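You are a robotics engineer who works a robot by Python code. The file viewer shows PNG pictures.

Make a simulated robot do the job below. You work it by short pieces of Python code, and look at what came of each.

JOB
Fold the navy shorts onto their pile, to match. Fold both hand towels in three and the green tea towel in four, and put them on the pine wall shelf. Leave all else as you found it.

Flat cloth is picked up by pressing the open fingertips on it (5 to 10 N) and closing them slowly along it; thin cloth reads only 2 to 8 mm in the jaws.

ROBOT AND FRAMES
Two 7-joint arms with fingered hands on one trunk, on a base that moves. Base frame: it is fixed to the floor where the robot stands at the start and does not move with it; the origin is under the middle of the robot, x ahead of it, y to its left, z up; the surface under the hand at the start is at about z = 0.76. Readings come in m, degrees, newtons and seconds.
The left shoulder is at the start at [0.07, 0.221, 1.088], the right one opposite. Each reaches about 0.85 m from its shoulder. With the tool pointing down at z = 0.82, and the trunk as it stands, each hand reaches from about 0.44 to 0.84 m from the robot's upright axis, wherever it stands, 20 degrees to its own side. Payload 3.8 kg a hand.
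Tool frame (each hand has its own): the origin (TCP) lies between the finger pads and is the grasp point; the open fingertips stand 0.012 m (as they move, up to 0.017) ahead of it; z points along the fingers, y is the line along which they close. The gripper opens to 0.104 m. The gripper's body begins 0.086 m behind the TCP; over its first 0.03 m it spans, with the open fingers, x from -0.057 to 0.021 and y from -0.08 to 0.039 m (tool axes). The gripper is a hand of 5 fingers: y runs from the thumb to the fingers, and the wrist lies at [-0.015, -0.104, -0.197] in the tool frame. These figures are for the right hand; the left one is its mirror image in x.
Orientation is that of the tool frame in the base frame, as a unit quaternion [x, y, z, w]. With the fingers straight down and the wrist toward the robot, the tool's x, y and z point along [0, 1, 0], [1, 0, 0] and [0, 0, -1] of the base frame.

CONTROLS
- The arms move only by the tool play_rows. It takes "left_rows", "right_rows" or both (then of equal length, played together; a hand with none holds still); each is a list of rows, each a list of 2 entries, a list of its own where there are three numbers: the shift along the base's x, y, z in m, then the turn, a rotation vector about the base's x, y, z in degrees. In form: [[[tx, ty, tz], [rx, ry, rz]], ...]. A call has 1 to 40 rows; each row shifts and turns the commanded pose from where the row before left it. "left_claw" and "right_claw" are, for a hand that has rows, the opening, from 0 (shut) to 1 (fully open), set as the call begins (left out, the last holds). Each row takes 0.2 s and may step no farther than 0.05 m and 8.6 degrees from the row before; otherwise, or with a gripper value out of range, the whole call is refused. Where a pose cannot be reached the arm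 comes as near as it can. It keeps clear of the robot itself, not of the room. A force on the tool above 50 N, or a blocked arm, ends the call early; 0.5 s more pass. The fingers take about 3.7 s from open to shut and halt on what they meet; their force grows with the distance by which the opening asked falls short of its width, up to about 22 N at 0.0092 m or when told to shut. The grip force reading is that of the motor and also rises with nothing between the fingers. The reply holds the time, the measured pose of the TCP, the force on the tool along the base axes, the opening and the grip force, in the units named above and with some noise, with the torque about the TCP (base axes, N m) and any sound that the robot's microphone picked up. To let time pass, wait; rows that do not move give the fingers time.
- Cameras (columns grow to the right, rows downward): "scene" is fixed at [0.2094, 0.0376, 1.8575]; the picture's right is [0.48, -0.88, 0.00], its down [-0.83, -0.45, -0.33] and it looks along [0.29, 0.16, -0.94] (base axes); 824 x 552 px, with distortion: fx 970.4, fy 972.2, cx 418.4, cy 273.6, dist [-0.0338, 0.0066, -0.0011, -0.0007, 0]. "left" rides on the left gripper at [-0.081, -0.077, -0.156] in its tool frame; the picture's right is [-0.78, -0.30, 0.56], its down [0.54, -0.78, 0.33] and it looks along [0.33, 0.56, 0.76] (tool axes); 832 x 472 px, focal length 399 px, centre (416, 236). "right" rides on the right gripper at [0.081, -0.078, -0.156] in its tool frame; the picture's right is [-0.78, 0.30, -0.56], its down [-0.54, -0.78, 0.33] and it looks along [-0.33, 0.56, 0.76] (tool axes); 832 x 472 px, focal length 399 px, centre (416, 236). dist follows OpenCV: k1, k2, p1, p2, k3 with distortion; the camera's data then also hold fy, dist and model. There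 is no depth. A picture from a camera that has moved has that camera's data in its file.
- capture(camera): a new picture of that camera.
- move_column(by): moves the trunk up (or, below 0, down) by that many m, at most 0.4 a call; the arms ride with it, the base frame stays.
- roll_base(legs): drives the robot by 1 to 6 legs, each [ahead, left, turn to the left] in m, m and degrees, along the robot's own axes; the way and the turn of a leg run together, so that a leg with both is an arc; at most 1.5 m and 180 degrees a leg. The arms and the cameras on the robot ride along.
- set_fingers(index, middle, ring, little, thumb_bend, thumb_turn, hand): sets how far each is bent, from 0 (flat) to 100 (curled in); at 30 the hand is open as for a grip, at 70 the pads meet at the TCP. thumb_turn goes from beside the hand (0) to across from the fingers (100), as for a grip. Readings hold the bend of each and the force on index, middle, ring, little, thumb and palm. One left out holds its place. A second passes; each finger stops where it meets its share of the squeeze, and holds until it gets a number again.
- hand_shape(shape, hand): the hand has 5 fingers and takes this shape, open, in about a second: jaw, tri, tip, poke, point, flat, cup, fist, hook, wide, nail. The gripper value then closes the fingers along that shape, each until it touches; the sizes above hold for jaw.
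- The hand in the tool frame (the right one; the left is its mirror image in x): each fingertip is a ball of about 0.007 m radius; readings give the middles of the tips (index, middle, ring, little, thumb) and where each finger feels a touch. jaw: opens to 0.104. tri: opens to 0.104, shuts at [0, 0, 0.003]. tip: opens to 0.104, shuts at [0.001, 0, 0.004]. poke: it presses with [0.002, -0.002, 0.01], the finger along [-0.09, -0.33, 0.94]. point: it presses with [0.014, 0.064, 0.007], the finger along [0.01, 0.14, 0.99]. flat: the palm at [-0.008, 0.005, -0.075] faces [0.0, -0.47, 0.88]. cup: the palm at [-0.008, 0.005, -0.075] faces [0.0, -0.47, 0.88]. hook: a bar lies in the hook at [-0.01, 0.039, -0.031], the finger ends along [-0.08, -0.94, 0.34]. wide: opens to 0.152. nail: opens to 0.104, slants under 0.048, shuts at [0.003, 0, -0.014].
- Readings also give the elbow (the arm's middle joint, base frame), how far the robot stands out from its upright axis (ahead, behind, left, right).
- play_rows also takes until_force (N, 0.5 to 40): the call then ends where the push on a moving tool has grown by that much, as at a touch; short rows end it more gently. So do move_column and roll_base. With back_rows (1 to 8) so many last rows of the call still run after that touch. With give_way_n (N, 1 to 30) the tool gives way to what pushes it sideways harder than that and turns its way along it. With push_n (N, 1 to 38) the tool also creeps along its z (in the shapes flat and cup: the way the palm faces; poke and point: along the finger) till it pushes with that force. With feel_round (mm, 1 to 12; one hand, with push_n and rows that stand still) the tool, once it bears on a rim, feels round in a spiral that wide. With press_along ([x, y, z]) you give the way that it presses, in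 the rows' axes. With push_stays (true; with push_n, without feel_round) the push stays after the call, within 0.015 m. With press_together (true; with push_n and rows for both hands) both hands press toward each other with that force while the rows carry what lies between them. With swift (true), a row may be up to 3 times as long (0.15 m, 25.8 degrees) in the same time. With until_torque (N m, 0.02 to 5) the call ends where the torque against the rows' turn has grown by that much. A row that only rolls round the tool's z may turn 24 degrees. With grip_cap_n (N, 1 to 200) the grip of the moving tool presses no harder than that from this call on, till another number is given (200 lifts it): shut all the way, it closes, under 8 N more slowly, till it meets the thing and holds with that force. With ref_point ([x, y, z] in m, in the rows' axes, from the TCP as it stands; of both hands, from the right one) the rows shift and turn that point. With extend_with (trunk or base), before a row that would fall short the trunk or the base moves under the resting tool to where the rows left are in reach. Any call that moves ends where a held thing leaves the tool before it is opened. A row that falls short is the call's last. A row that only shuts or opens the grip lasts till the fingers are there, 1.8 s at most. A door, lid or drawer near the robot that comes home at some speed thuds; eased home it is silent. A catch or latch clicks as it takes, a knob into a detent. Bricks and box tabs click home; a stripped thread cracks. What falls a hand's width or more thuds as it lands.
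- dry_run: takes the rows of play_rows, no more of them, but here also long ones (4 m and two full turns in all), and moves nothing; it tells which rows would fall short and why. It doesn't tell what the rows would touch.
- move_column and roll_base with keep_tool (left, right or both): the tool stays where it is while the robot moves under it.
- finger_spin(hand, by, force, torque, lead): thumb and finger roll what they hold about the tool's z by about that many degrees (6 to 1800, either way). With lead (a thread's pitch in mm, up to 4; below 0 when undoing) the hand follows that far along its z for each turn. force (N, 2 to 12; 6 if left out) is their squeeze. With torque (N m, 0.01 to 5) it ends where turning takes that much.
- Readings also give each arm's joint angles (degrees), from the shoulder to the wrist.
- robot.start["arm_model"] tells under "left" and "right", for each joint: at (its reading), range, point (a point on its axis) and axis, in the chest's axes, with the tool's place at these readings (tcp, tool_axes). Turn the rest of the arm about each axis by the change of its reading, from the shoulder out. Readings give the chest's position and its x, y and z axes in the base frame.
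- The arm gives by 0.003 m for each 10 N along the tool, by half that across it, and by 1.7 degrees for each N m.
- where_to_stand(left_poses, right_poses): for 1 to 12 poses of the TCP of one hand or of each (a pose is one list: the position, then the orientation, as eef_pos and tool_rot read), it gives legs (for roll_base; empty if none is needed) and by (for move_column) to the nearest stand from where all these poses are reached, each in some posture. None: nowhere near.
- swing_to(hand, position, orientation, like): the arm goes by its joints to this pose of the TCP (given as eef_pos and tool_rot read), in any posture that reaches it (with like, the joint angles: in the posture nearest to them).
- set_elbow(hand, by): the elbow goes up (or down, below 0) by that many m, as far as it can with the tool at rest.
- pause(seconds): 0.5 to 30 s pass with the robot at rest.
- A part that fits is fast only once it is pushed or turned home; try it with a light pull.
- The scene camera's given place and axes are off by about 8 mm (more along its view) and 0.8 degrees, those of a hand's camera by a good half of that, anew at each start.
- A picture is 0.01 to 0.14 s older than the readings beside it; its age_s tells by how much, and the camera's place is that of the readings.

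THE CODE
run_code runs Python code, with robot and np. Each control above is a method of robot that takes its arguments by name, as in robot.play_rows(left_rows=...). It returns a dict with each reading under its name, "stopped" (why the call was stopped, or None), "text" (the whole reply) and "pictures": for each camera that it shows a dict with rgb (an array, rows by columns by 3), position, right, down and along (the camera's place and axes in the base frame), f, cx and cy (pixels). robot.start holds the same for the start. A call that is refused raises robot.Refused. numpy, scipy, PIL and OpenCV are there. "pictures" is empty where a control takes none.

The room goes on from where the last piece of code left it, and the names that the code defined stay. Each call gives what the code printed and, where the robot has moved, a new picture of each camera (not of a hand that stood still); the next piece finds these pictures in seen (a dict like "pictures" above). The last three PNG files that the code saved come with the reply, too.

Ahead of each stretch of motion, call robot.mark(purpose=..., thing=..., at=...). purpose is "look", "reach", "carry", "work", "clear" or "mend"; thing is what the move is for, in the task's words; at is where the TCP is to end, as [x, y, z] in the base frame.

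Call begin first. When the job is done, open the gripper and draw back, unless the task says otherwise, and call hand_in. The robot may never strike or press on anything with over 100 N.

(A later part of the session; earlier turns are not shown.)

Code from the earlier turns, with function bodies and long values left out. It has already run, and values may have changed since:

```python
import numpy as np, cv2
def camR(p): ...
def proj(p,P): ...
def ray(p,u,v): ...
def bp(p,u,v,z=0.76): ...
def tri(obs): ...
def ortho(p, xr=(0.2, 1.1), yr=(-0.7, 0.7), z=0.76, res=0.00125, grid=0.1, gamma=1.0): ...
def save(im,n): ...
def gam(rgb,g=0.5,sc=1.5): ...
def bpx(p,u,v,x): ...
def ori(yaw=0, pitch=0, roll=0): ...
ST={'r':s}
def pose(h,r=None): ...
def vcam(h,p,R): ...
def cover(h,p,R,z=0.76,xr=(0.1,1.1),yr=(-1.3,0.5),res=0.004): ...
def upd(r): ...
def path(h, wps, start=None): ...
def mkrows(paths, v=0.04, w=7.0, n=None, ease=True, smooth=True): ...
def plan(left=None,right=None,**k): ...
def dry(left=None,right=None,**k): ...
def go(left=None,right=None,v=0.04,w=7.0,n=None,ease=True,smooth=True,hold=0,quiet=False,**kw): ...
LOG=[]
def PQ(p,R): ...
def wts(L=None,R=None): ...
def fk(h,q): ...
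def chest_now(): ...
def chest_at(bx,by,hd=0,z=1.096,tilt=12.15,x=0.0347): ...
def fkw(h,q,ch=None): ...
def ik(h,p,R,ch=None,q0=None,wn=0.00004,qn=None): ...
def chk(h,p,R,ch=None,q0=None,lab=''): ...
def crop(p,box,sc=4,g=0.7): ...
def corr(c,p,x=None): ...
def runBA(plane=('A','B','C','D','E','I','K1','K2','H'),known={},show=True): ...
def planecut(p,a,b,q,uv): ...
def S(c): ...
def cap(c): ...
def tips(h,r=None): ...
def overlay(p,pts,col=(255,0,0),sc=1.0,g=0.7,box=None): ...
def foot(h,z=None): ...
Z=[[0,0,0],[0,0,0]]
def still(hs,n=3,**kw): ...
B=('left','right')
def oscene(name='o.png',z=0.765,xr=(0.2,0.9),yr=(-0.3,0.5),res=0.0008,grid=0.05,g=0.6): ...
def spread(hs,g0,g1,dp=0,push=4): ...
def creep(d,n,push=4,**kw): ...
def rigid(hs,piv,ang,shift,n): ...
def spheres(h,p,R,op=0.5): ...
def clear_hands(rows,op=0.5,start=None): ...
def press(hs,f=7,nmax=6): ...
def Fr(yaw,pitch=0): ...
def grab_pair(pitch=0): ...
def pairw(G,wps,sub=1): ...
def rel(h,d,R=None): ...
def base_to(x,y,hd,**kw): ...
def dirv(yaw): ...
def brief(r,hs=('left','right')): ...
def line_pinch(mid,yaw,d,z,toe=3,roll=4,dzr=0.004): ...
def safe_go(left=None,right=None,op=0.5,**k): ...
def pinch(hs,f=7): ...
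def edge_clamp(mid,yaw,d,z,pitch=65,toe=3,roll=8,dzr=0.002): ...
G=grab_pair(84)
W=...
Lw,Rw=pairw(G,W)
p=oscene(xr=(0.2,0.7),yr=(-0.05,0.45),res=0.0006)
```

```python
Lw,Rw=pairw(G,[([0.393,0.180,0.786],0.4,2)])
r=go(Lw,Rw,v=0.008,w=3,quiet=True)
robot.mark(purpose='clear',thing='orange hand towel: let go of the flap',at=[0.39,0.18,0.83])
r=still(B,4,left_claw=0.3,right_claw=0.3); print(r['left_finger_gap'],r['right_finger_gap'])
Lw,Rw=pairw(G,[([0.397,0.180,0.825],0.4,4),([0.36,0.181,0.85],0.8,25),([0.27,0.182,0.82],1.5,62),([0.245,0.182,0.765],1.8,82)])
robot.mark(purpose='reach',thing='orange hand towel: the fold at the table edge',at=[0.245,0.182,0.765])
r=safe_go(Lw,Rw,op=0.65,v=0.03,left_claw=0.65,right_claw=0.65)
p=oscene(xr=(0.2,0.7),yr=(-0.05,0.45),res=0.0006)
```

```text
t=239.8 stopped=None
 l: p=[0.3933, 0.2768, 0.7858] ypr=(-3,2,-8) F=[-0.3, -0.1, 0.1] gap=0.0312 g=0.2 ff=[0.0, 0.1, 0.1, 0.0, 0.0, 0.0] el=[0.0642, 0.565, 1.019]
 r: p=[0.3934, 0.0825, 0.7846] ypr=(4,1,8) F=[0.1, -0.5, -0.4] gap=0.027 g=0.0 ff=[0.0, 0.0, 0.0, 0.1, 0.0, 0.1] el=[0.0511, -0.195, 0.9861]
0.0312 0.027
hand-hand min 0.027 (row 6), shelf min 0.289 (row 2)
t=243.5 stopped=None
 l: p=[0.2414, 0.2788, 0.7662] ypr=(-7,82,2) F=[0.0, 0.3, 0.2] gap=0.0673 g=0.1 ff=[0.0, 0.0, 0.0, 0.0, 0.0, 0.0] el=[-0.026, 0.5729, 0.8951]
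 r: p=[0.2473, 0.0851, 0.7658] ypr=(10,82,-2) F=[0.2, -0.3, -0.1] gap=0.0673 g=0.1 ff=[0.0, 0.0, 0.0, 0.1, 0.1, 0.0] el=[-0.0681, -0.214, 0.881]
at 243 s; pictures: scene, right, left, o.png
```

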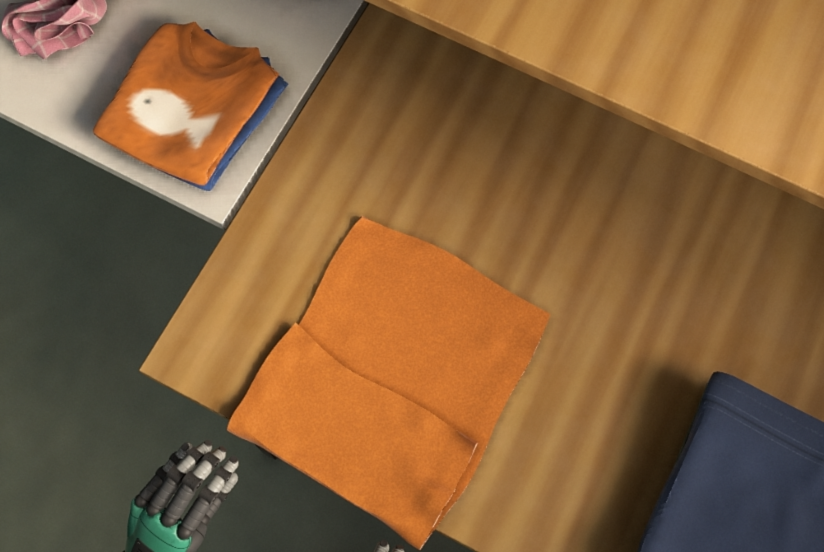

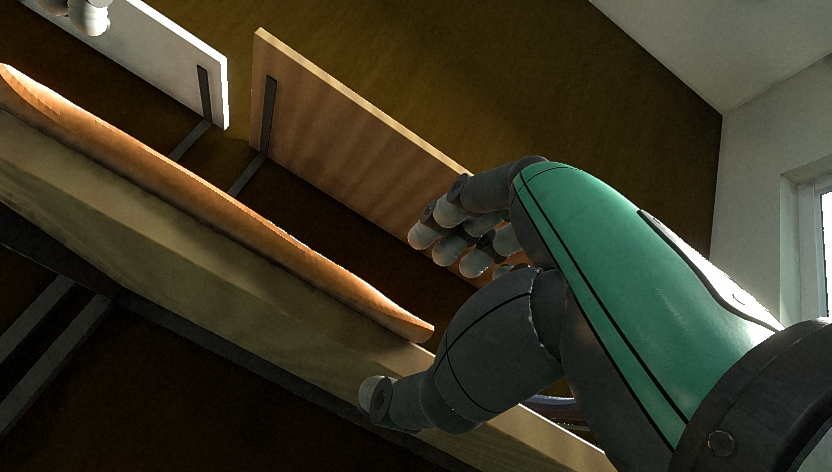

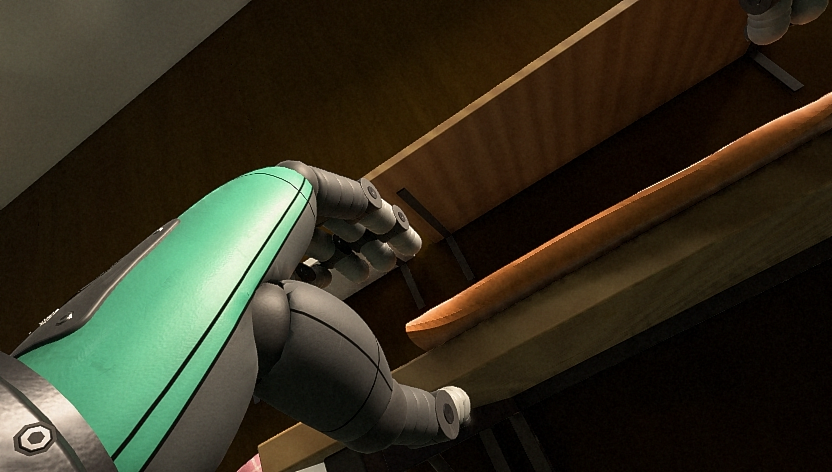

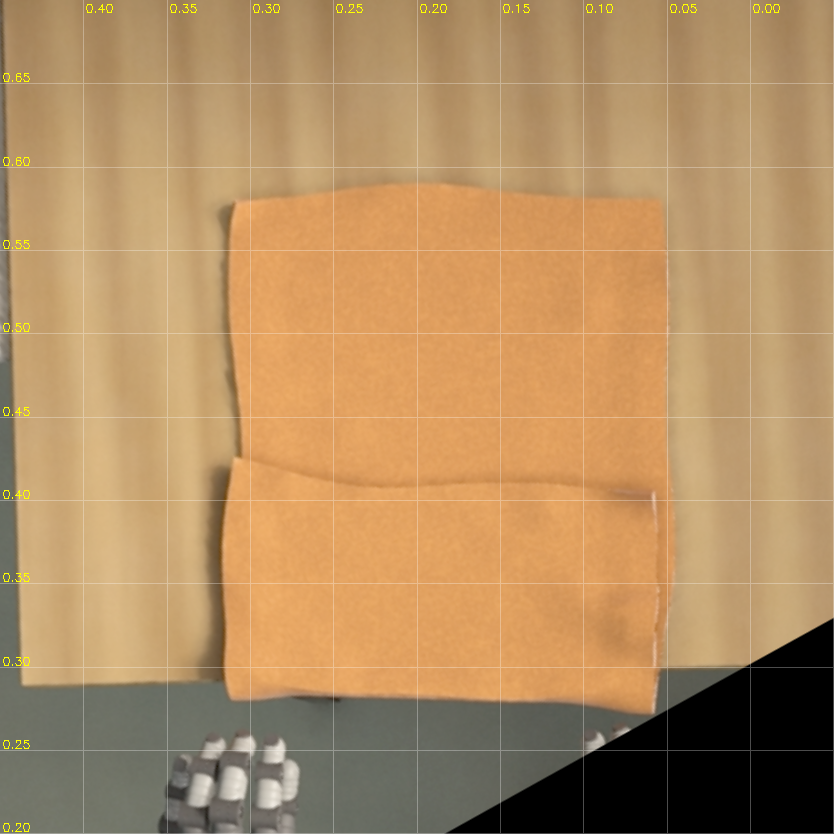

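```python
save(crop(p,(400,400,520,552),6,0.7),'c.png')
print(tips('left')-pose('left')[0], tips('right')-pose('right')[0])
Rl=pose('left')[1]; Rr=pose('right')[1]
r=safe_go([([0.285,0.279,0.760],None),([0.303,0.279,0.752],None)],[([0.288,0.087,0.760],None),([0.304,0.087,0.752],None)],op=0.65,v=0.02)
print(tips('left'),tips('right'))
dn=[[0,0,-0.003],[0,0,0]]
r=upd(robot.play_rows(left_rows=[dn]*8,right_rows=[dn]*8,until_force=2.5)); brief(r)
print(tips('left'),tips('right'))
```

```text
[[ 0.00967457 -0.00896876  0.03942847]
 [ 0.01097793  0.00826956  0.04053825]
 [ 0.01055317  0.0245003   0.04173938]
 [-0.0009892   0.04106113  0.04523831]
 [-0.00224715  0.00155217 -0.04268233]] [[ 0.00817288  0.00894221  0.03973576]
 [ 0.01165461 -0.00880718  0.04052732]
 [ 0.01018846 -0.02447988  0.04147964]
 [ 0.00193378 -0.04074719  0.04228271]
 [-0.00345452 -0.00176973 -0.0417833 ]]
hand-hand min 0.024 (row 3), shelf min 0.461 (row 4)
t=245.0 stopped=None
 l: p=[0.3037, 0.2795, 0.7509] ypr=(-7,82,2) F=[-0.3, 0.2, 0.0] gap=0.0673 g=0.1 ff=[0.0, 0.1, 0.0, 0.1, 0.1, 0.0] el=[-0.0061, 0.548, 0.8931]
 r: p=[0.3046, 0.0864, 0.7512] ypr=(10,82,-2) F=[-0.4, -0.4, -0.4] gap=0.0673 g=0.1 ff=[0.1, 0.0, 0.0, 0.0, 0.1, 0.0] el=[-0.0419, -0.1879, 0.8759]
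[[0.31346959 0.27054085 0.79030722]
 [0.31474006 0.2877815  0.79141893]
 [0.31428462 0.30401103 0.79262511]
 [0.30271544 0.32054745 0.79615083]
 [0.30136654 0.28105852 0.70822254]] [[0.31289386 0.09538505 0.79090102]
 [0.31635879 0.07763297 0.79170593]
 [0.31487853 0.0619631  0.79268277]
 [0.30660872 0.04570573 0.79353015]
 [0.30102642 0.0845797  0.70942889]]
t=246.8 stopped=stopped in row 7 (right hand): the force on the tool changed by as much as was asked; the commanded pose now lies on the row's line, as far along as the tool got
 l: p=[0.3029, 0.2798, 0.7366] ypr=(-7,81,2) F=[-0.3, 0.2, 0.6] gap=0.0676 g=0.1 ff=[0.0, 0.0, 0.0, 0.0, 0.0, 0.0] el=[-0.0081, 0.541, 0.8861]
 r: p=[0.3048, 0.0862, 0.7381] ypr=(10,82,-2) F=[0.2, -0.4, 1.8] gap=0.0676 g=0.1 ff=[0.1, 0.0, 0.0, 0.0, 0.0, 0.1] el=[-0.0421, -0.181, 0.8699]
[[0.31282719 0.27083279 0.77596598]
 [0.3141006  0.2880733  0.77707653]
 [0.31364858 0.30430252 0.77828818]
 [0.30209211 0.32083714 0.78186367]
 [0.3003965  0.28136795 0.69393252]] [[0.31419361 0.0947295  0.77877453]
 [0.31634253 0.07905686 0.77875225]
 [0.31499989 0.06180896 0.78032297]
 [0.3068144  0.04555367 0.78047591]
 [0.3011848  0.0843338  0.69633449]]
at 247 s; pictures: scene, right, left, c.png
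```

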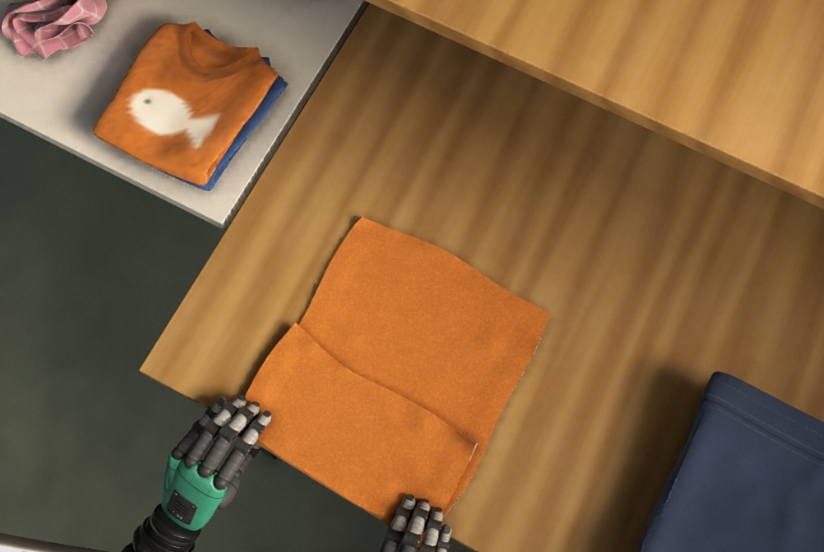

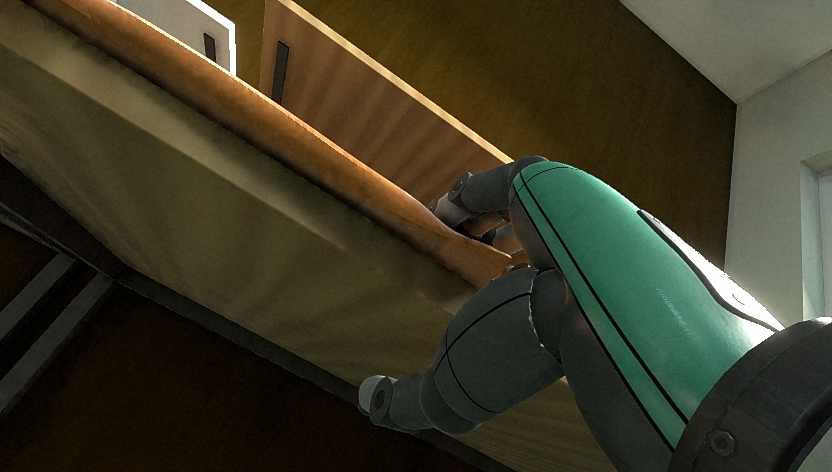

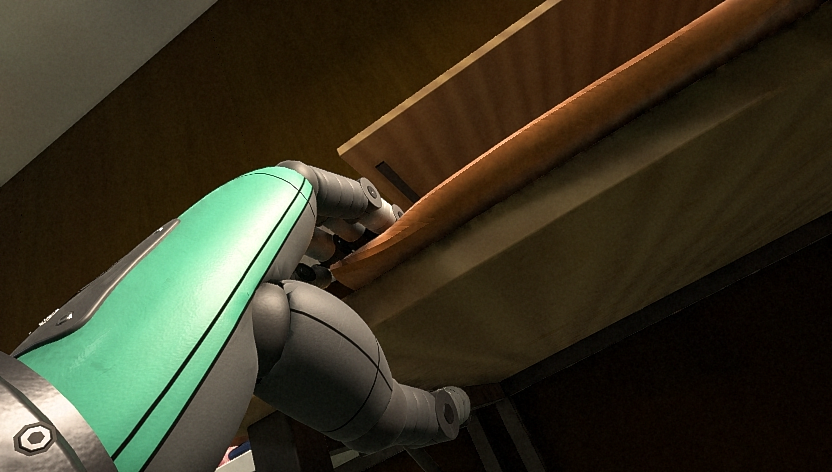

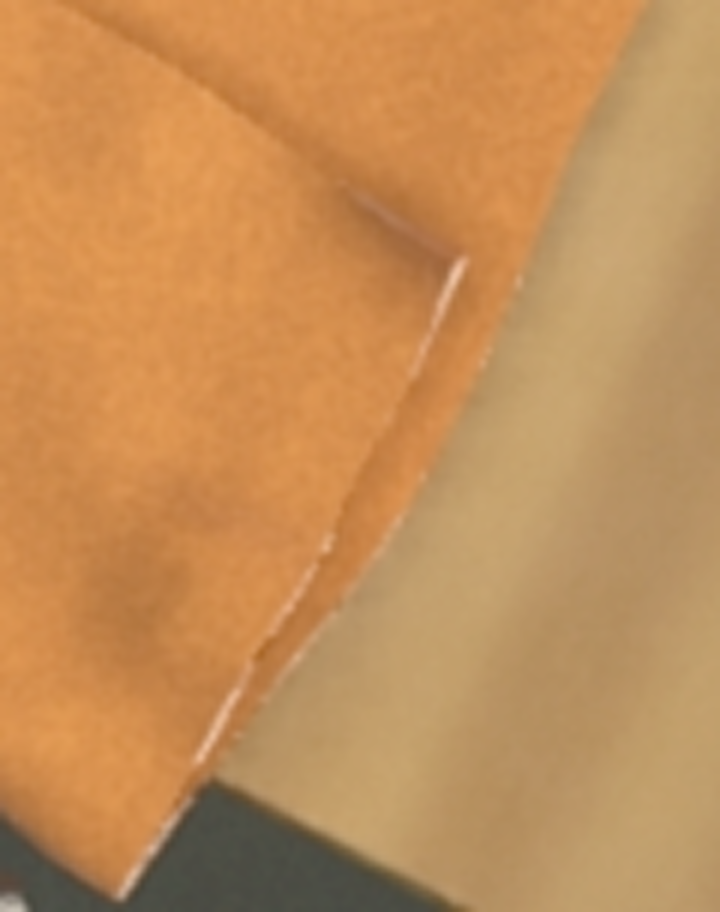

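```python
z3=[0,0,0]
Lr=[[[0,0,-0.003],z3]]+[[[-0.0045,0,0],z3]]*4+[Z]
Rr_=[[[0,0,-0.0012],z3]]+[[[-0.0034,0,0],z3]]*4+[Z]
r=upd(robot.play_rows(left_rows=Lr,right_rows=Rr_)); brief(r)
p=oscene(xr=(0.2,0.7),yr=(-0.05,0.45),res=0.0006)
```

```text
t=248.5 stopped=None
 l: p=[0.2847, 0.2798, 0.7334] ypr=(-7,81,2) F=[0.4, 1.0, 2.5] gap=0.0676 g=0.1 ff=[0.0, 0.1, 0.0, 0.0, 0.0, 0.0] el=[-0.014, 0.545, 0.8829]
 r: p=[0.2912, 0.0864, 0.7376] ypr=(10,82,-2) F=[0.8, -0.6, 2.7] gap=0.0663 g=0.1 ff=[0.0, 0.0, 0.0, 0.0, 0.0, 0.0] el=[-0.0479, -0.1851, 0.8699]
at 249 s; pictures: scene, right, left, o.png
```

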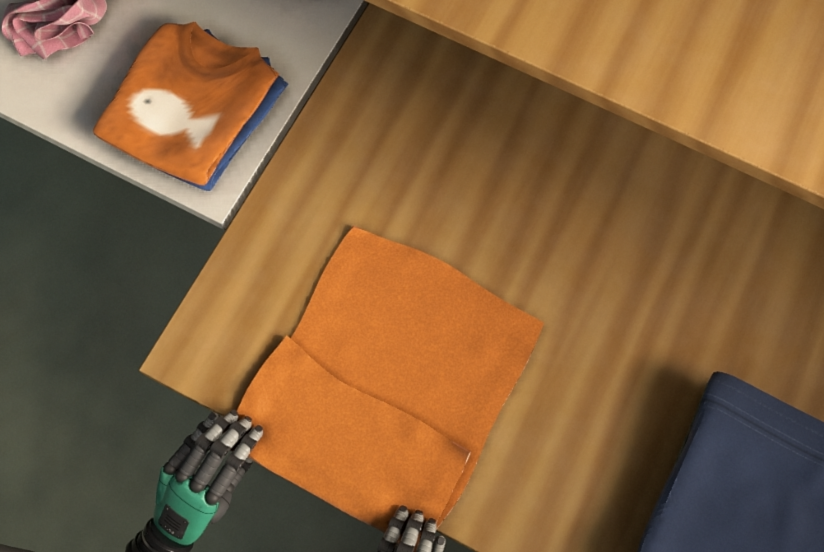

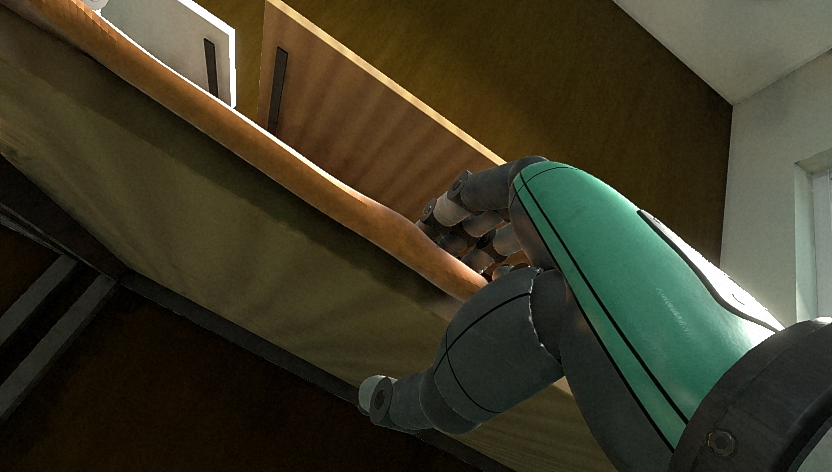

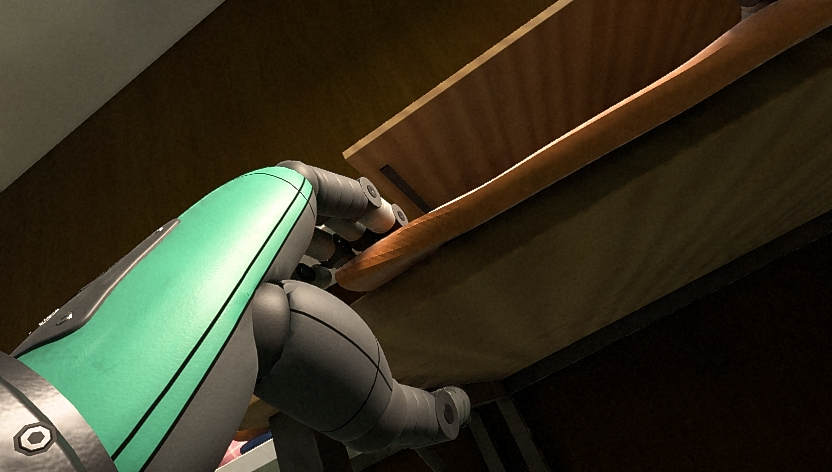

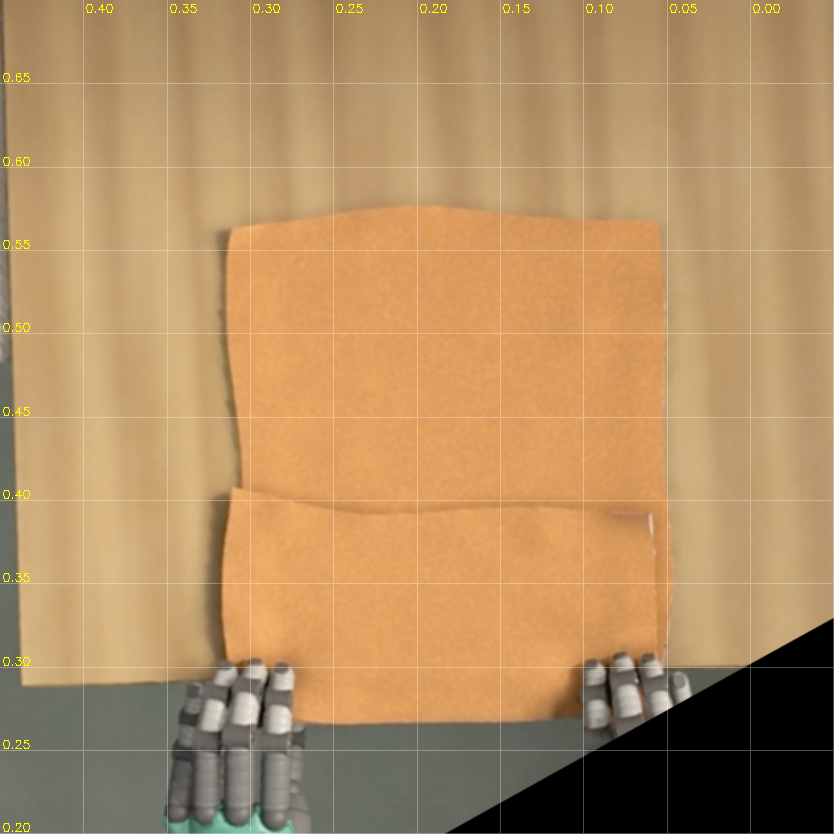

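```python
def clamp_close(xl,xr,zl,zr):
    wz=np.array([8,6,5,4,3,3,2,2,0,0,0,0,0],float); wz/=wz.sum()
    wx=np.array([0,1,2,2,1,0,0,0,0,0,0,0,0],float); wx/=wx.sum()
    out={}
    for h,x,z in (('left',xl,zl),('right',xr,zr)):
        p_=pose(h)[0]; out[h+'_rows']=[[[float((x-p_[0])*a),0,float((z-p_[2])*b)],[0,0,0]] for a,b in zip(wx,wz)]
    r=upd(robot.play_rows(**out,left_claw=0,right_claw=0)); brief(r); return r
r=clamp_close(0.279,0.2855,0.767,0.768)
p=oscene(xr=(0.2,0.7),yr=(-0.05,0.45),res=0.0006)
```

```text
t=251.6 stopped=None
 l: p=[0.2787, 0.2792, 0.7696] ypr=(-7,82,2) F=[-0.7, -1.5, 4.9] gap=0.0 g=22.1 ff=[0.1, 0.1, 0.0, 0.1, 0.0, 0.0] el=[-0.0158, 0.565, 0.897]
 r: p=[0.2837, 0.0868, 0.768] ypr=(10,82,-2) F=[-1.9, 0.1, 2.7] gap=0.0 g=22.1 ff=[0.0, 0.0, 0.0, 0.0, 0.0, 0.0] el=[-0.0531, -0.203, 0.88]
at 252 s; pictures: scene, right, left, o.png
```

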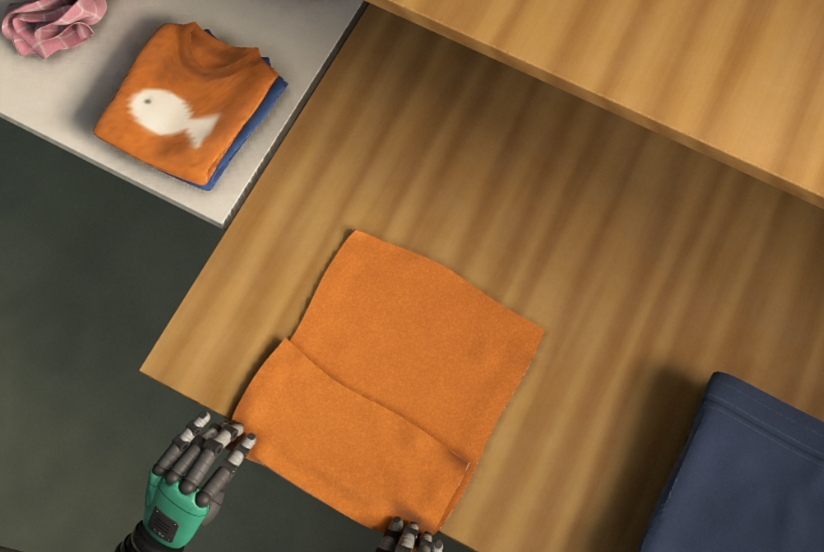

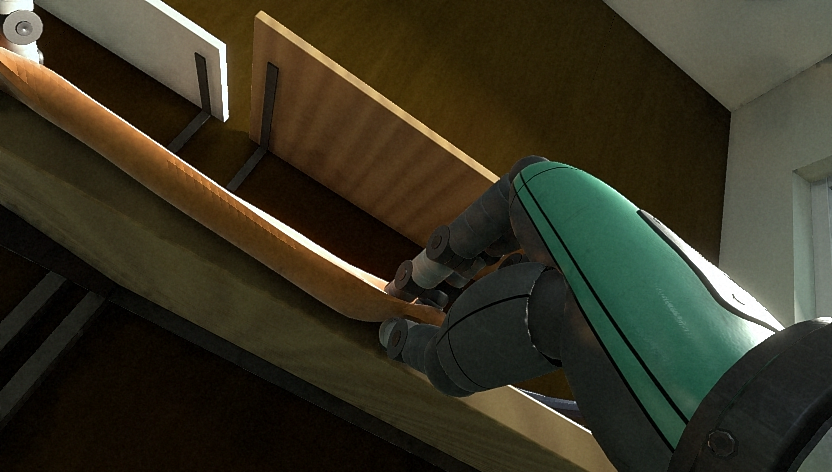

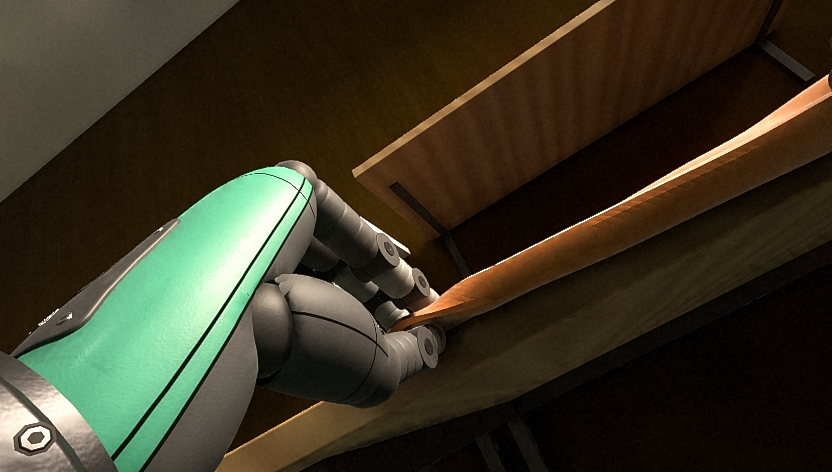

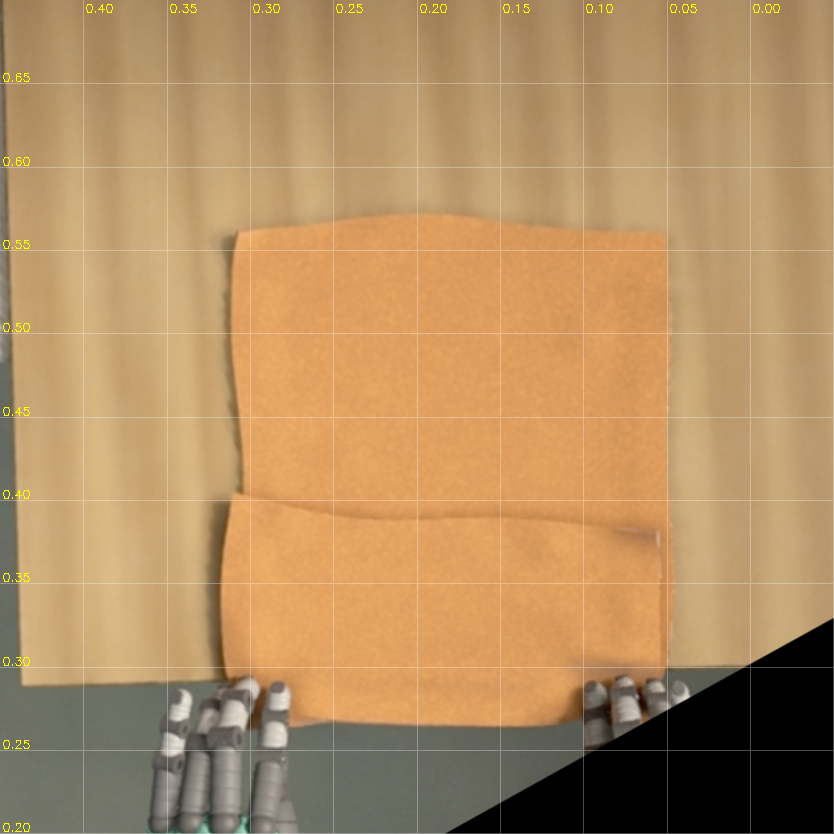

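```python
lc=cap('left'); rc=cap('right')
Ls=[p for c,p in LOG if c=='left']; Rs_=[p for c,p in LOG if c=='right']
for p_ in Ls[-4:]: print(np.round(p_['position'],3))
la=[p for p in Ls if p['position'][2]>1.15][-1]
save(np.hstack([crop(la,(300,370,400,460),5,0.6),crop(lc,(320,130,420,220),5,0.6)]),'c.png')
print(tri([(la,326,404),(lc,353,171)]))
print(tri([(rc,260,12),(lc,353,171)]))
print(ST['r'].keys())
print(ST['r']['robot x, y, heading'],{k:v for k,v in ST['r'].items() if 'chest' in k or 'trunk' in k or 'column' in k})
G=grab_pair(82); print({h:G[h][0].round(4) for h in B})
ch=chest_at(0.02,0.20,0,z=1.096+0.27)
for w in [([0.80,0.235,1.46],0,55),([0.66,0.235,1.30],0,35),([0.78,0.235,1.19],0,5)]:
    Lw,Rw=pairw(G,[w]); chk('left',*Lw[0],ch); chk('right',*Rw[0],ch)
```

```text
[0.107 0.226 0.697]
[0.107 0.226 0.705]
[0.388 0.224 1.227]
[0.104 0.217 0.714]
(array([0.62650378, 0.39973569, 1.16442913]), [array([-5.7,  2.3]), array([ 2.3, -0.1])])
(array([0.6078408 , 0.3957978 , 1.14518652]), [array([ 1.2, -2.9]), array([1.7, 2.1])])
dict_keys(['stopped', 'text', 'clock', 'left_eef_pos', 'left_tool_rot', 'left_wrist_force', 'left_wrist_torque', 'left_finger_gap', 'left_gripper_force', 'left_shape', 'left_bend', 'left_finger forces', 'left_fingertips', 'left_joint angles', 'left_elbow', 'right_eef_pos', 'right_tool_rot', 'right_wrist_force', 'right_wrist_torque', 'right_finger_gap', 'right_gripper_force', 'right_shape', 'right_bend', 'right_finger forces', 'right_fingertips', 'right_joint angles', 'right_elbow', 'trunk travel left (down, up)', 'robot x, y, heading', 'stands out', 'chest position', 'chest axes', 'pictures', 'arm_model', "right joints allow a turn about the tool's z of", "left joints allow a turn about the tool's z of", 'left_mean force', 'right_mean force',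 'left_still pressing with', 'right_touch', 'left hand out of reach, approached as far as the arm can', 'right hand out of reach, approached as far as the arm can', 'stopped in row 7 (right hand)'])
[-0.2431, 0.1867, 0.1] {'trunk travel left (down, up)': [-0.172, 0.284], 'chest position': [-0.2142, 0.1869, 1.0963], 'chest axes': [[0.978, 0.0024, -0.2085], [-0.0024, 1.0, 0.0], [0.2085, 0.0005, 0.978]]}
pair [0.281 0.183 0.769] 1.5 0.1925
{'left': array([0.0008, 0.0962, 0.0001]), 'right': array([-0.0008, -0.0962, -0.0001])}
 l [0.8   0.331 1.461] err 0.000 0.0 q [ 79  17 -27  82  13 -48  25] el [0.36 0.49 1.27] wr [0.58 0.38 1.49]
 r [0.8   0.139 1.459] err 0.000 0.0 q [ 81   9 -31  79   4 -49  32] el [ 0.37 -0.05  1.28] wr [0.58 0.09 1.49]
 l [0.661 0.331 1.301] err 0.000 0.0 q [ 55  29 -25 117  17 -73  35] el [0.29 0.55 1.18] wr [0.47 0.38 1.4 ]
 r [0.659 0.139 1.299] err 0.000 0.0 q [ 58  20 -33 114   8 -76  39] el [ 0.31 -0.11  1.18] wr [0.46 0.09 1.4 ]
 l [0.781 0.331 1.19 ] err 0.000 0.0 q [ 77  12 -30  59  30 -72  18] el [0.37 0.47 1.26] wr [0.66 0.38 1.37]
 r [0.779 0.139 1.19 ] err 0.000 0.0 q [ 79   5 -33  55  26 -71  25] el [ 0.37 -0.03  1.27] wr [0.66 0.09 1.37]
at 252 s; pictures: c.png
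```

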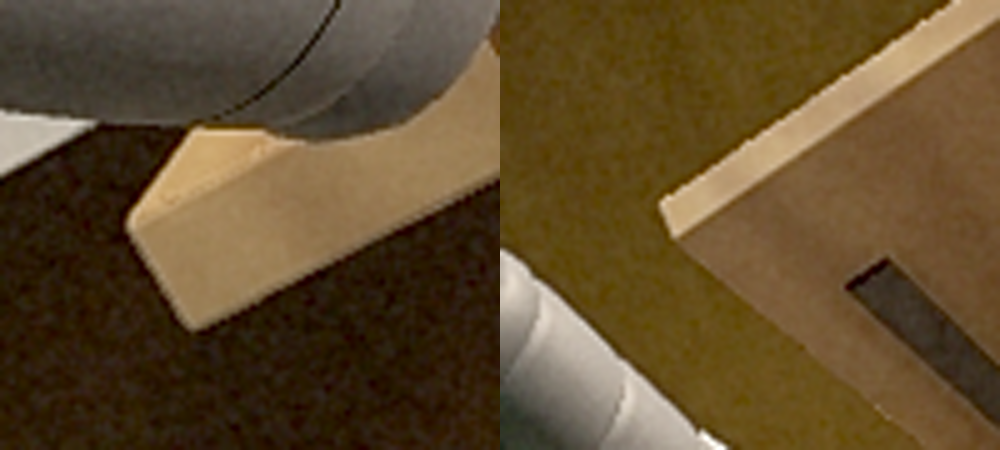

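```python
W=[([0.30,0.183,0.83],1.5,75),([0.41,0.19,0.97],1.5,60),([0.49,0.205,1.10],1.7,55),([0.525,0.215,1.21],1.8,55)]
Lw,Rw=pairw(G,W)
robot.mark(purpose='carry',thing='orange hand towel to the pine shelf',at=[0.79,0.235,1.48])
r=safe_go(Lw,Rw,op=0,v=0.035)
r=upd(robot.move_column(by=0.27)); brief(r); print(r['chest position'],r['chest axes'],r['stands out'])
l=cap('left'); rr=cap('right'); p=cap('scene')
save(np.vstack([gam(l['rgb'],0.7,1),gam(rr['rgb'],0.7,1)]),'h.png')
```

```text
hand-hand min 0.024 (row 4), shelf min 0.098 (row 14)
t=255.5 stopped=None
 l: p=[0.5236, 0.3113, 1.2074] ypr=(-6,55,-2) F=[-0.2, -1.2, -0.6] gap=0.0 g=22.5 ff=[0.0, 0.0, 0.1, 0.1, 0.0, 0.0] el=[0.0709, 0.5609, 1.1359]
 r: p=[0.5286, 0.1187, 1.2077] ypr=(10,55,2) F=[0.1, 0.6, -1.1] gap=0.0 g=21.9 ff=[0.1, 0.0, 0.0, 0.1, 0.0, 0.0] el=[0.0961, -0.148, 1.109]
t=259.7 stopped=None
 l: p=[0.5243, 0.3117, 1.476] ypr=(-6,55,-2) F=[0.1, -0.3, -0.2] gap=0.0 g=22.1 ff=[0.1, 0.0, 0.0, 0.0, 0.0, 0.0] el=[0.05, 0.4738, 1.337]
 r: p=[0.5306, 0.1184, 1.476] ypr=(10,55,2) F=[-0.2, 0.1, -0.8] gap=0.0 g=21.3 ff=[0.0, 0.1, 0.0, 0.0, 0.0, 0.0] el=[0.0581, -0.058, 1.3381]
[-0.2725, 0.1866, 1.3729] [[1.0, 0.0025, -0.0016], [-0.0025, 1.0, 0.0001], [0.0016, 0.0, 1.0]] [0.8, 0.37, 0.37, 0.34]
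at 260 s; pictures: scene, right, left, h.png
```

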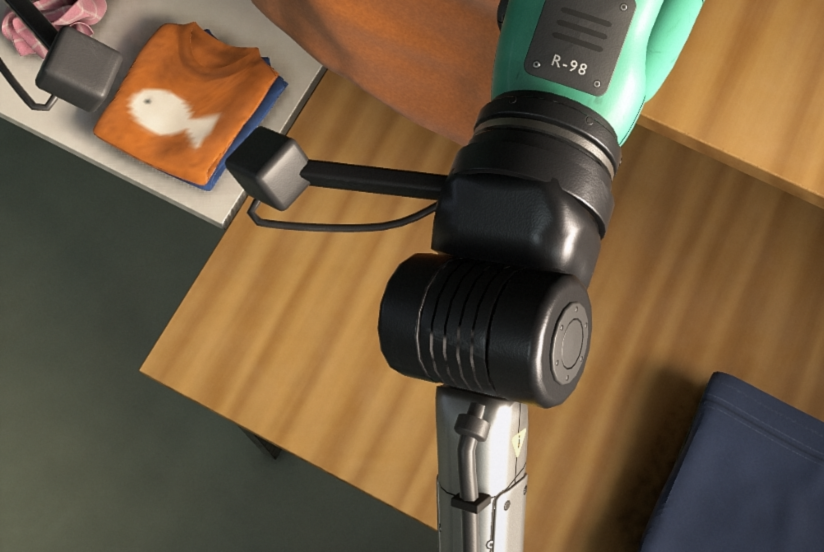

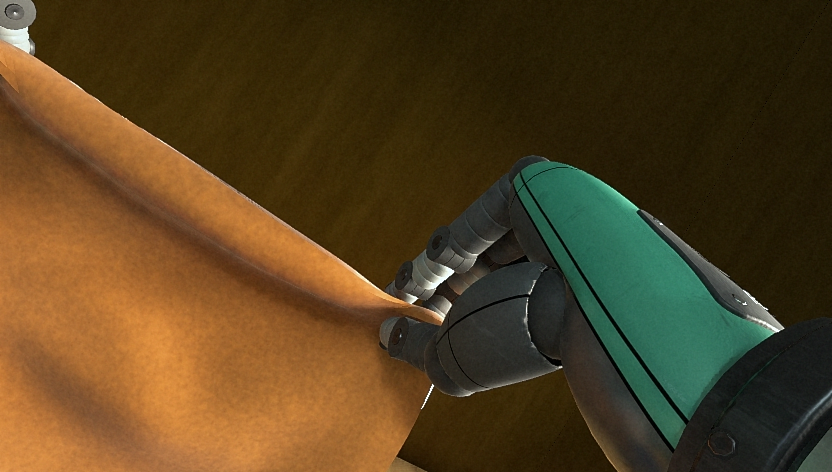

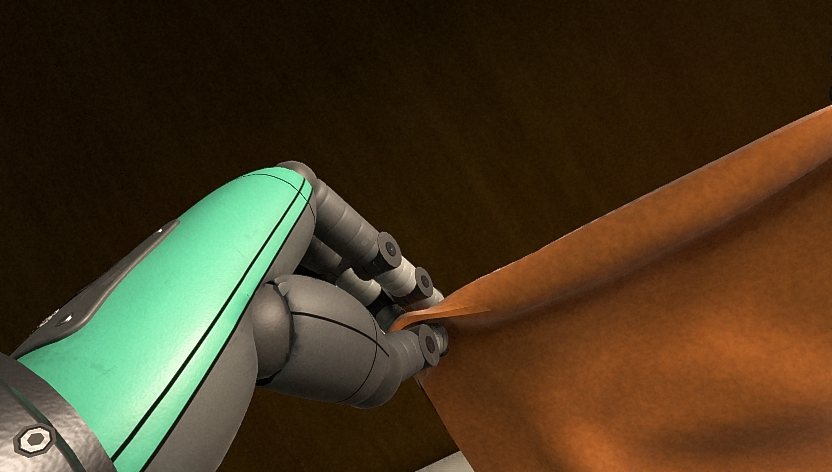

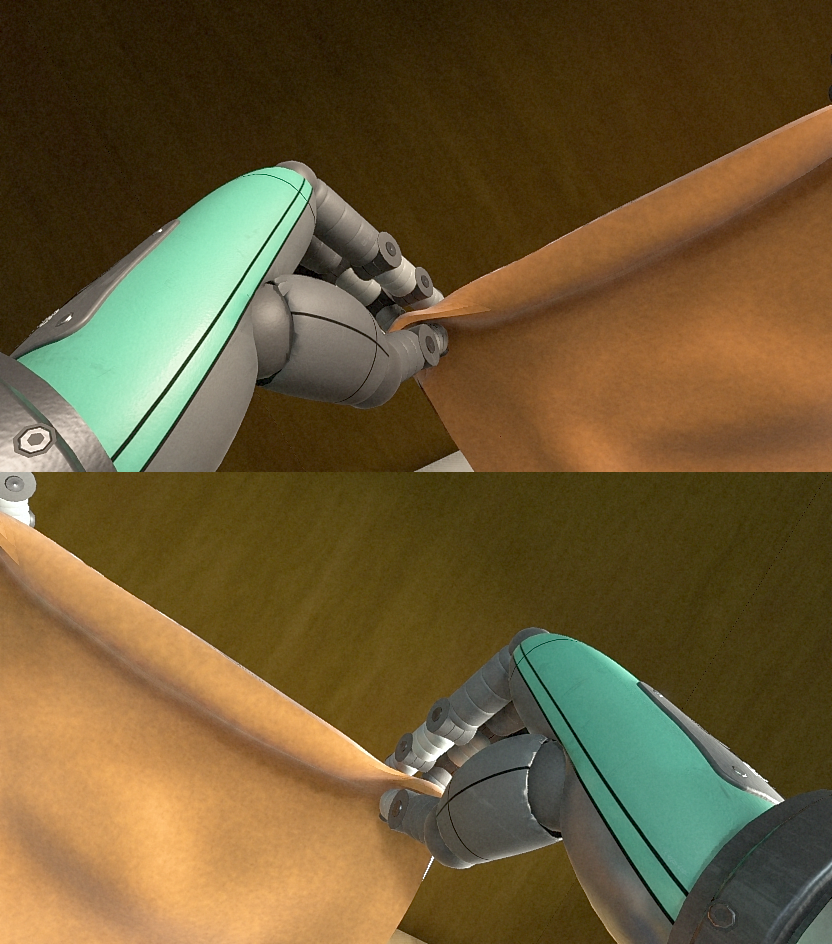

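```python
def chest_up(bx,by,hd=0,z=1.3729): return chest_at(bx,by,hd,z=z,tilt=0.1,x=-0.0294)
for bx in (0.02,0.04):
    ch=chest_up(bx,0.20)
    for w in [([0.80,0.235,1.46],1.8,55),([0.66,0.235,1.30],1.8,35),([0.78,0.235,1.19],1.8,20),([0.78,0.235,1.19],1.8,10)]:
        Lw,Rw=pairw(G,[w]); chk('left',*Lw[0],ch,lab=f'{bx} {w[2]}'); chk('right',*Rw[0],ch,lab=f'{bx} {w[2]}')
print(robot.start['stands out'])
# lower edge of the hanging towel
for z in (1.17,1.19,1.21): print(z,[bp(p,u,v,z).round(3) for u,v in((255,3),(330,68),(470,143))])
```

```text
0.02 55 l [0.797 0.331 1.461] err 0.000 0.0 q [ 73  10 -26  62   9 -37  23] el [0.31 0.46 1.31] wr [0.58 0.37 1.49]
0.02 55 r [0.803 0.139 1.459] err 0.000 0.0 q [ 77   5 -33  55   8 -34  28] el [ 0.32 -0.03  1.33] wr [0.59 0.08 1.49]
0.02 35 l [0.658 0.331 1.301] err 0.000 0.0 q [ 48  26 -29 103  15 -65  35] el [0.25 0.54 1.21] wr [0.46 0.37 1.4 ]
0.02 35 r [0.662 0.139 1.299] err 0.000 0.0 q [ 51  18 -34  98  11 -65  36] el [ 0.27 -0.1   1.21] wr [0.47 0.08 1.4 ]
0.02 20 l [0.778 0.331 1.19 ] err 0.000 0.0 q [ 64  10 -32  50  23 -50  20] el [0.3  0.46 1.27] wr [0.61 0.37 1.34]
0.02 20 r [0.782 0.139 1.19 ] err 0.000 0.0 q [ 69   2 -35  41  23 -46  20] el [ 0.31 -0.01  1.29] wr [0.62 0.09 1.34]
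0.02 10 l [0.778 0.331 1.19 ] err 0.000 0.0 q [ 75   4 -30  31  28 -54  13] el [0.32 0.43 1.32] wr [0.64 0.37 1.36]
0.02 10 r [0.782 0.139 1.19 ] err 0.002 1.1 q [ 85  -5 -49  12  47 -44  12] el [0.32 0.03 1.37] wr [0.64 0.09 1.36]
0.04 55 l [0.797 0.331 1.461] err 0.000 0.0 q [ 70  14 -28  70   9 -41  26] el [0.33 0.48 1.3 ] wr [0.58 0.37 1.49]
0.04 55 r [0.803 0.139 1.459] err 0.000 0.0 q [ 74   7 -33  63   7 -38  30] el [ 0.34 -0.04  1.31] wr [0.59 0.08 1.49]
0.04 35 l [0.658 0.331 1.301] err 0.000 0.0 q [ 45  27 -29 108  14 -68  36] el [0.26 0.54 1.2 ] wr [0.46 0.37 1.4 ]
0.04 35 r [0.662 0.139 1.299] err 0.000 0.0 q [ 49  20 -35 103  11 -67  38] el [ 0.28 -0.11  1.21] wr [0.47 0.08 1.4 ]
0.04 20 l [0.778 0.331 1.19 ] err 0.000 0.0 q [ 60  13 -32  60  22 -54  23] el [0.31 0.47 1.25] wr [0.61 0.37 1.34]
0.04 20 r [0.782 0.139 1.19 ] err 0.000 0.0 q [ 64   6 -35  53  21 -51  24] el [ 0.32 -0.03  1.26] wr [0.62 0.09 1.34]
0.04 10 l [0.778 0.331 1.19 ] err 0.000 0.0 q [ 68   8 -31  46  27 -60  18] el [0.33 0.45 1.29] wr [0.64 0.37 1.36]
0.04 10 r [0.782 0.139 1.19 ] err 0.000 0.0 q [ 73   0 -34  35  28 -56  18] el [ 0.34 -0.01  1.31] wr [0.65 0.09 1.36]
[0.66, 0.32, 0.47, 0.41]
1.17 [array([0.565, 0.381, 1.17 ]), array([0.542, 0.295, 1.17 ]), array([0.538, 0.165, 1.17 ])]
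1.19 [array([0.555, 0.371, 1.19 ]), array([0.533, 0.288, 1.19 ]), array([0.529, 0.161, 1.19 ])]
1.21 [array([0.544, 0.361, 1.21 ]), array([0.523, 0.28 , 1.21 ]), array([0.519, 0.158, 1.21 ])]
at 260 s; pictures: none, as the robot has not moved
```

```python
r=base_to(0.035,0.205,0.1)
p=cap('scene'); save(gam(p['rgb'],0.7,1),'s.png')
l=cap('left'); rr=cap('right')
save(np.vstack([gam(l['rgb'],0.7,1),gam(rr['rgb'],0.7,1)]),'h.png')
```

```text
t=264.1 stopped=None
 l: p=[0.7986, 0.332, 1.4775] ypr=(-6,55,-2) F=[-0.5, -0.3, 0.2] gap=0.0 g=22.3 ff=[0.0, 0.0, 0.0, 0.0, 0.1, 0.0] el=[0.324, 0.494, 1.3381]
 r: p=[0.8047, 0.1391, 1.4775] ypr=(10,55,2) F=[-0.1, -0.2, -1.1] gap=0.0 g=21.8 ff=[0.0, 0.0, 0.0, 0.1, 0.0, 0.0] el=[0.3329, -0.0378, 1.338]
base [0.0337, 0.2064, 0.4] [0.8, 0.32, 0.37, 0.34]
at 266 s; pictures: scene, right, left, s.png, h.png
```

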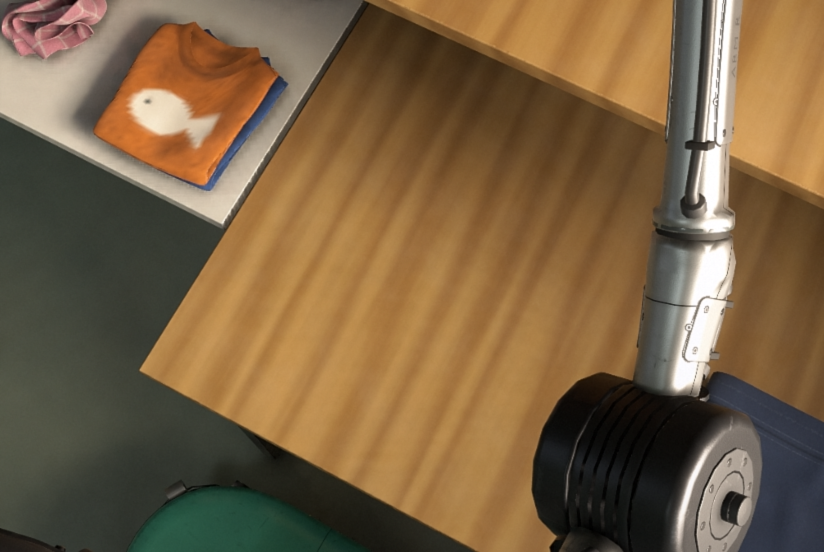

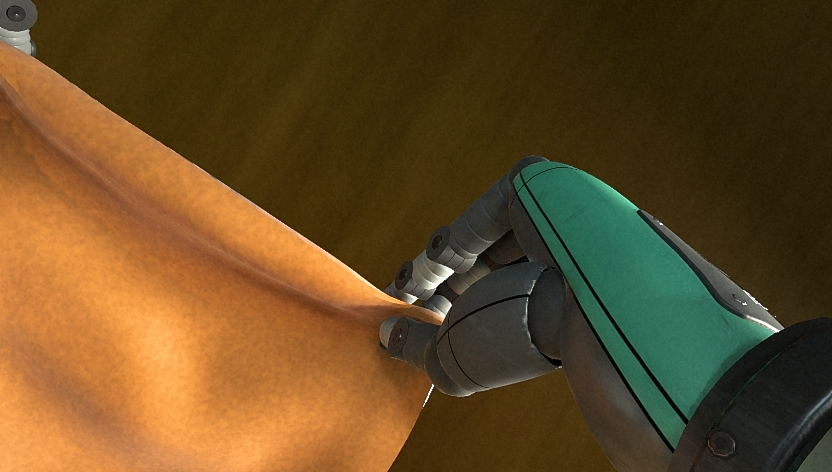

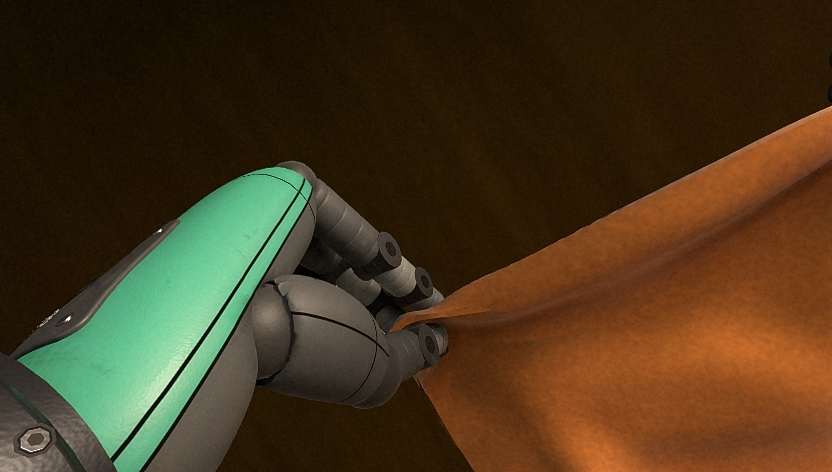

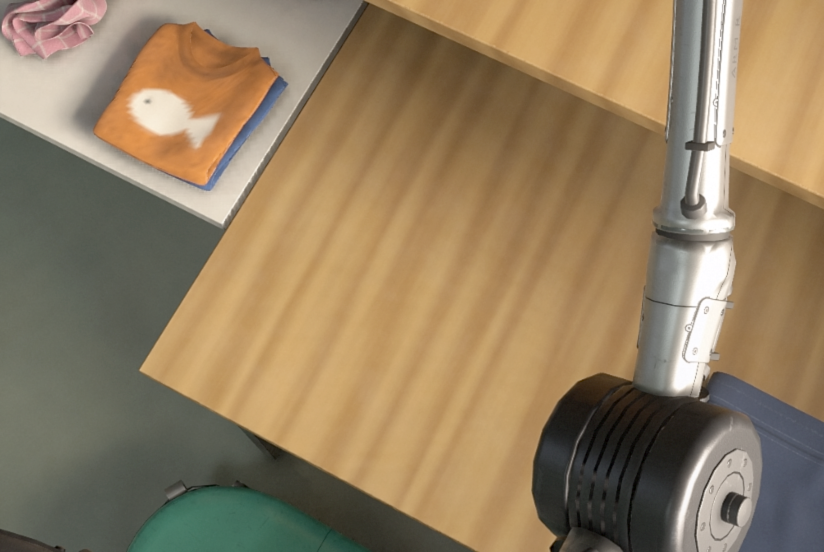

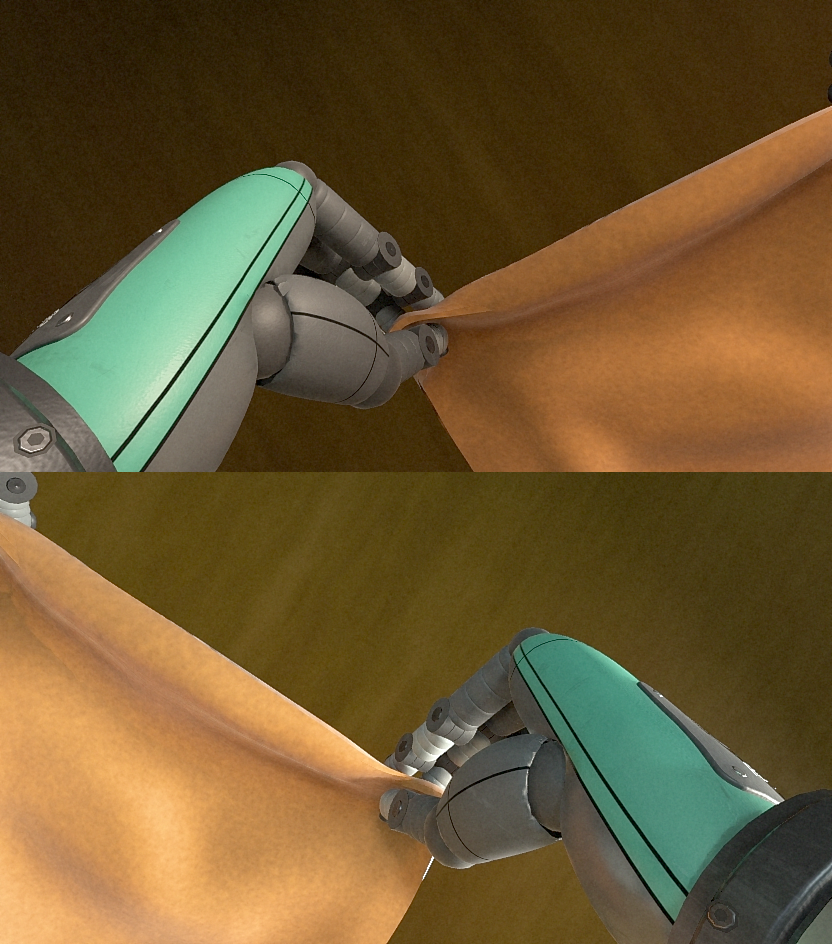

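```python
G=grab_pair(55); print({h:G[h][0].round(4) for h in B})
zs=1.162; y0=0.235
W=[([0.803,y0,zs+0.295],1.8,54),([0.767,y0,zs+0.272],1.8,50),([0.727,y0,zs+0.235],1.8,45),([0.668,y0,zs+0.16],1.8,36),([0.666,y0,zs+0.135],1.8,33),
   ([0.695,y0,zs+0.119],1.8,28),([0.735,y0,zs+0.102],1.8,22),([0.763,y0,zs+0.072],1.8,17),([0.776,y0,zs+0.042],1.8,12)]
Lw,Rw=pairw(G,W)
robot.mark(purpose='work',thing='orange hand towel: close the last fold on the pine shelf',at=[0.78,y0,zs+0.04])
r=safe_go(Lw,Rw,op=0,v=0.018,w=5)
l=cap('left'); rr=cap('right'); p=cap('scene')
save(np.hstack([ortho(q,xr=(0.58,0.9),yr=(0.05,0.42),z=1.168,res=0.0007,grid=0.05,gamma=0.7) for q in (l,rr,p)]),'o.png')
```

```text
pair [0.802 0.236 1.478] 1.8 0.193
{'left': array([ 0.    ,  0.0965, -0.    ]), 'right': array([-0.    , -0.0965,  0.    ])}
hand-hand min 0.023 (row 0), shelf min 0.031 (row 22)
t=271.8 stopped=None
 l: p=[0.7736, 0.3316, 1.2037] ypr=(-3,12,-7) F=[0.1, -1.6, -0.1] gap=0.0 g=22.0 ff=[0.0, 0.0, 0.0, 0.0, 0.1, 0.0] el=[0.323, 0.464, 1.3029]
 r: p=[0.778, 0.1385, 1.2043] ypr=(7,12,7) F=[-0.2, 1.2, -0.3] gap=0.0 g=21.6 ff=[0.0, 0.0, 0.0, 0.0, 0.0, 0.1] el=[0.329, -0.0079, 1.312]
at 272 s; pictures: scene, right, left, o.png
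```

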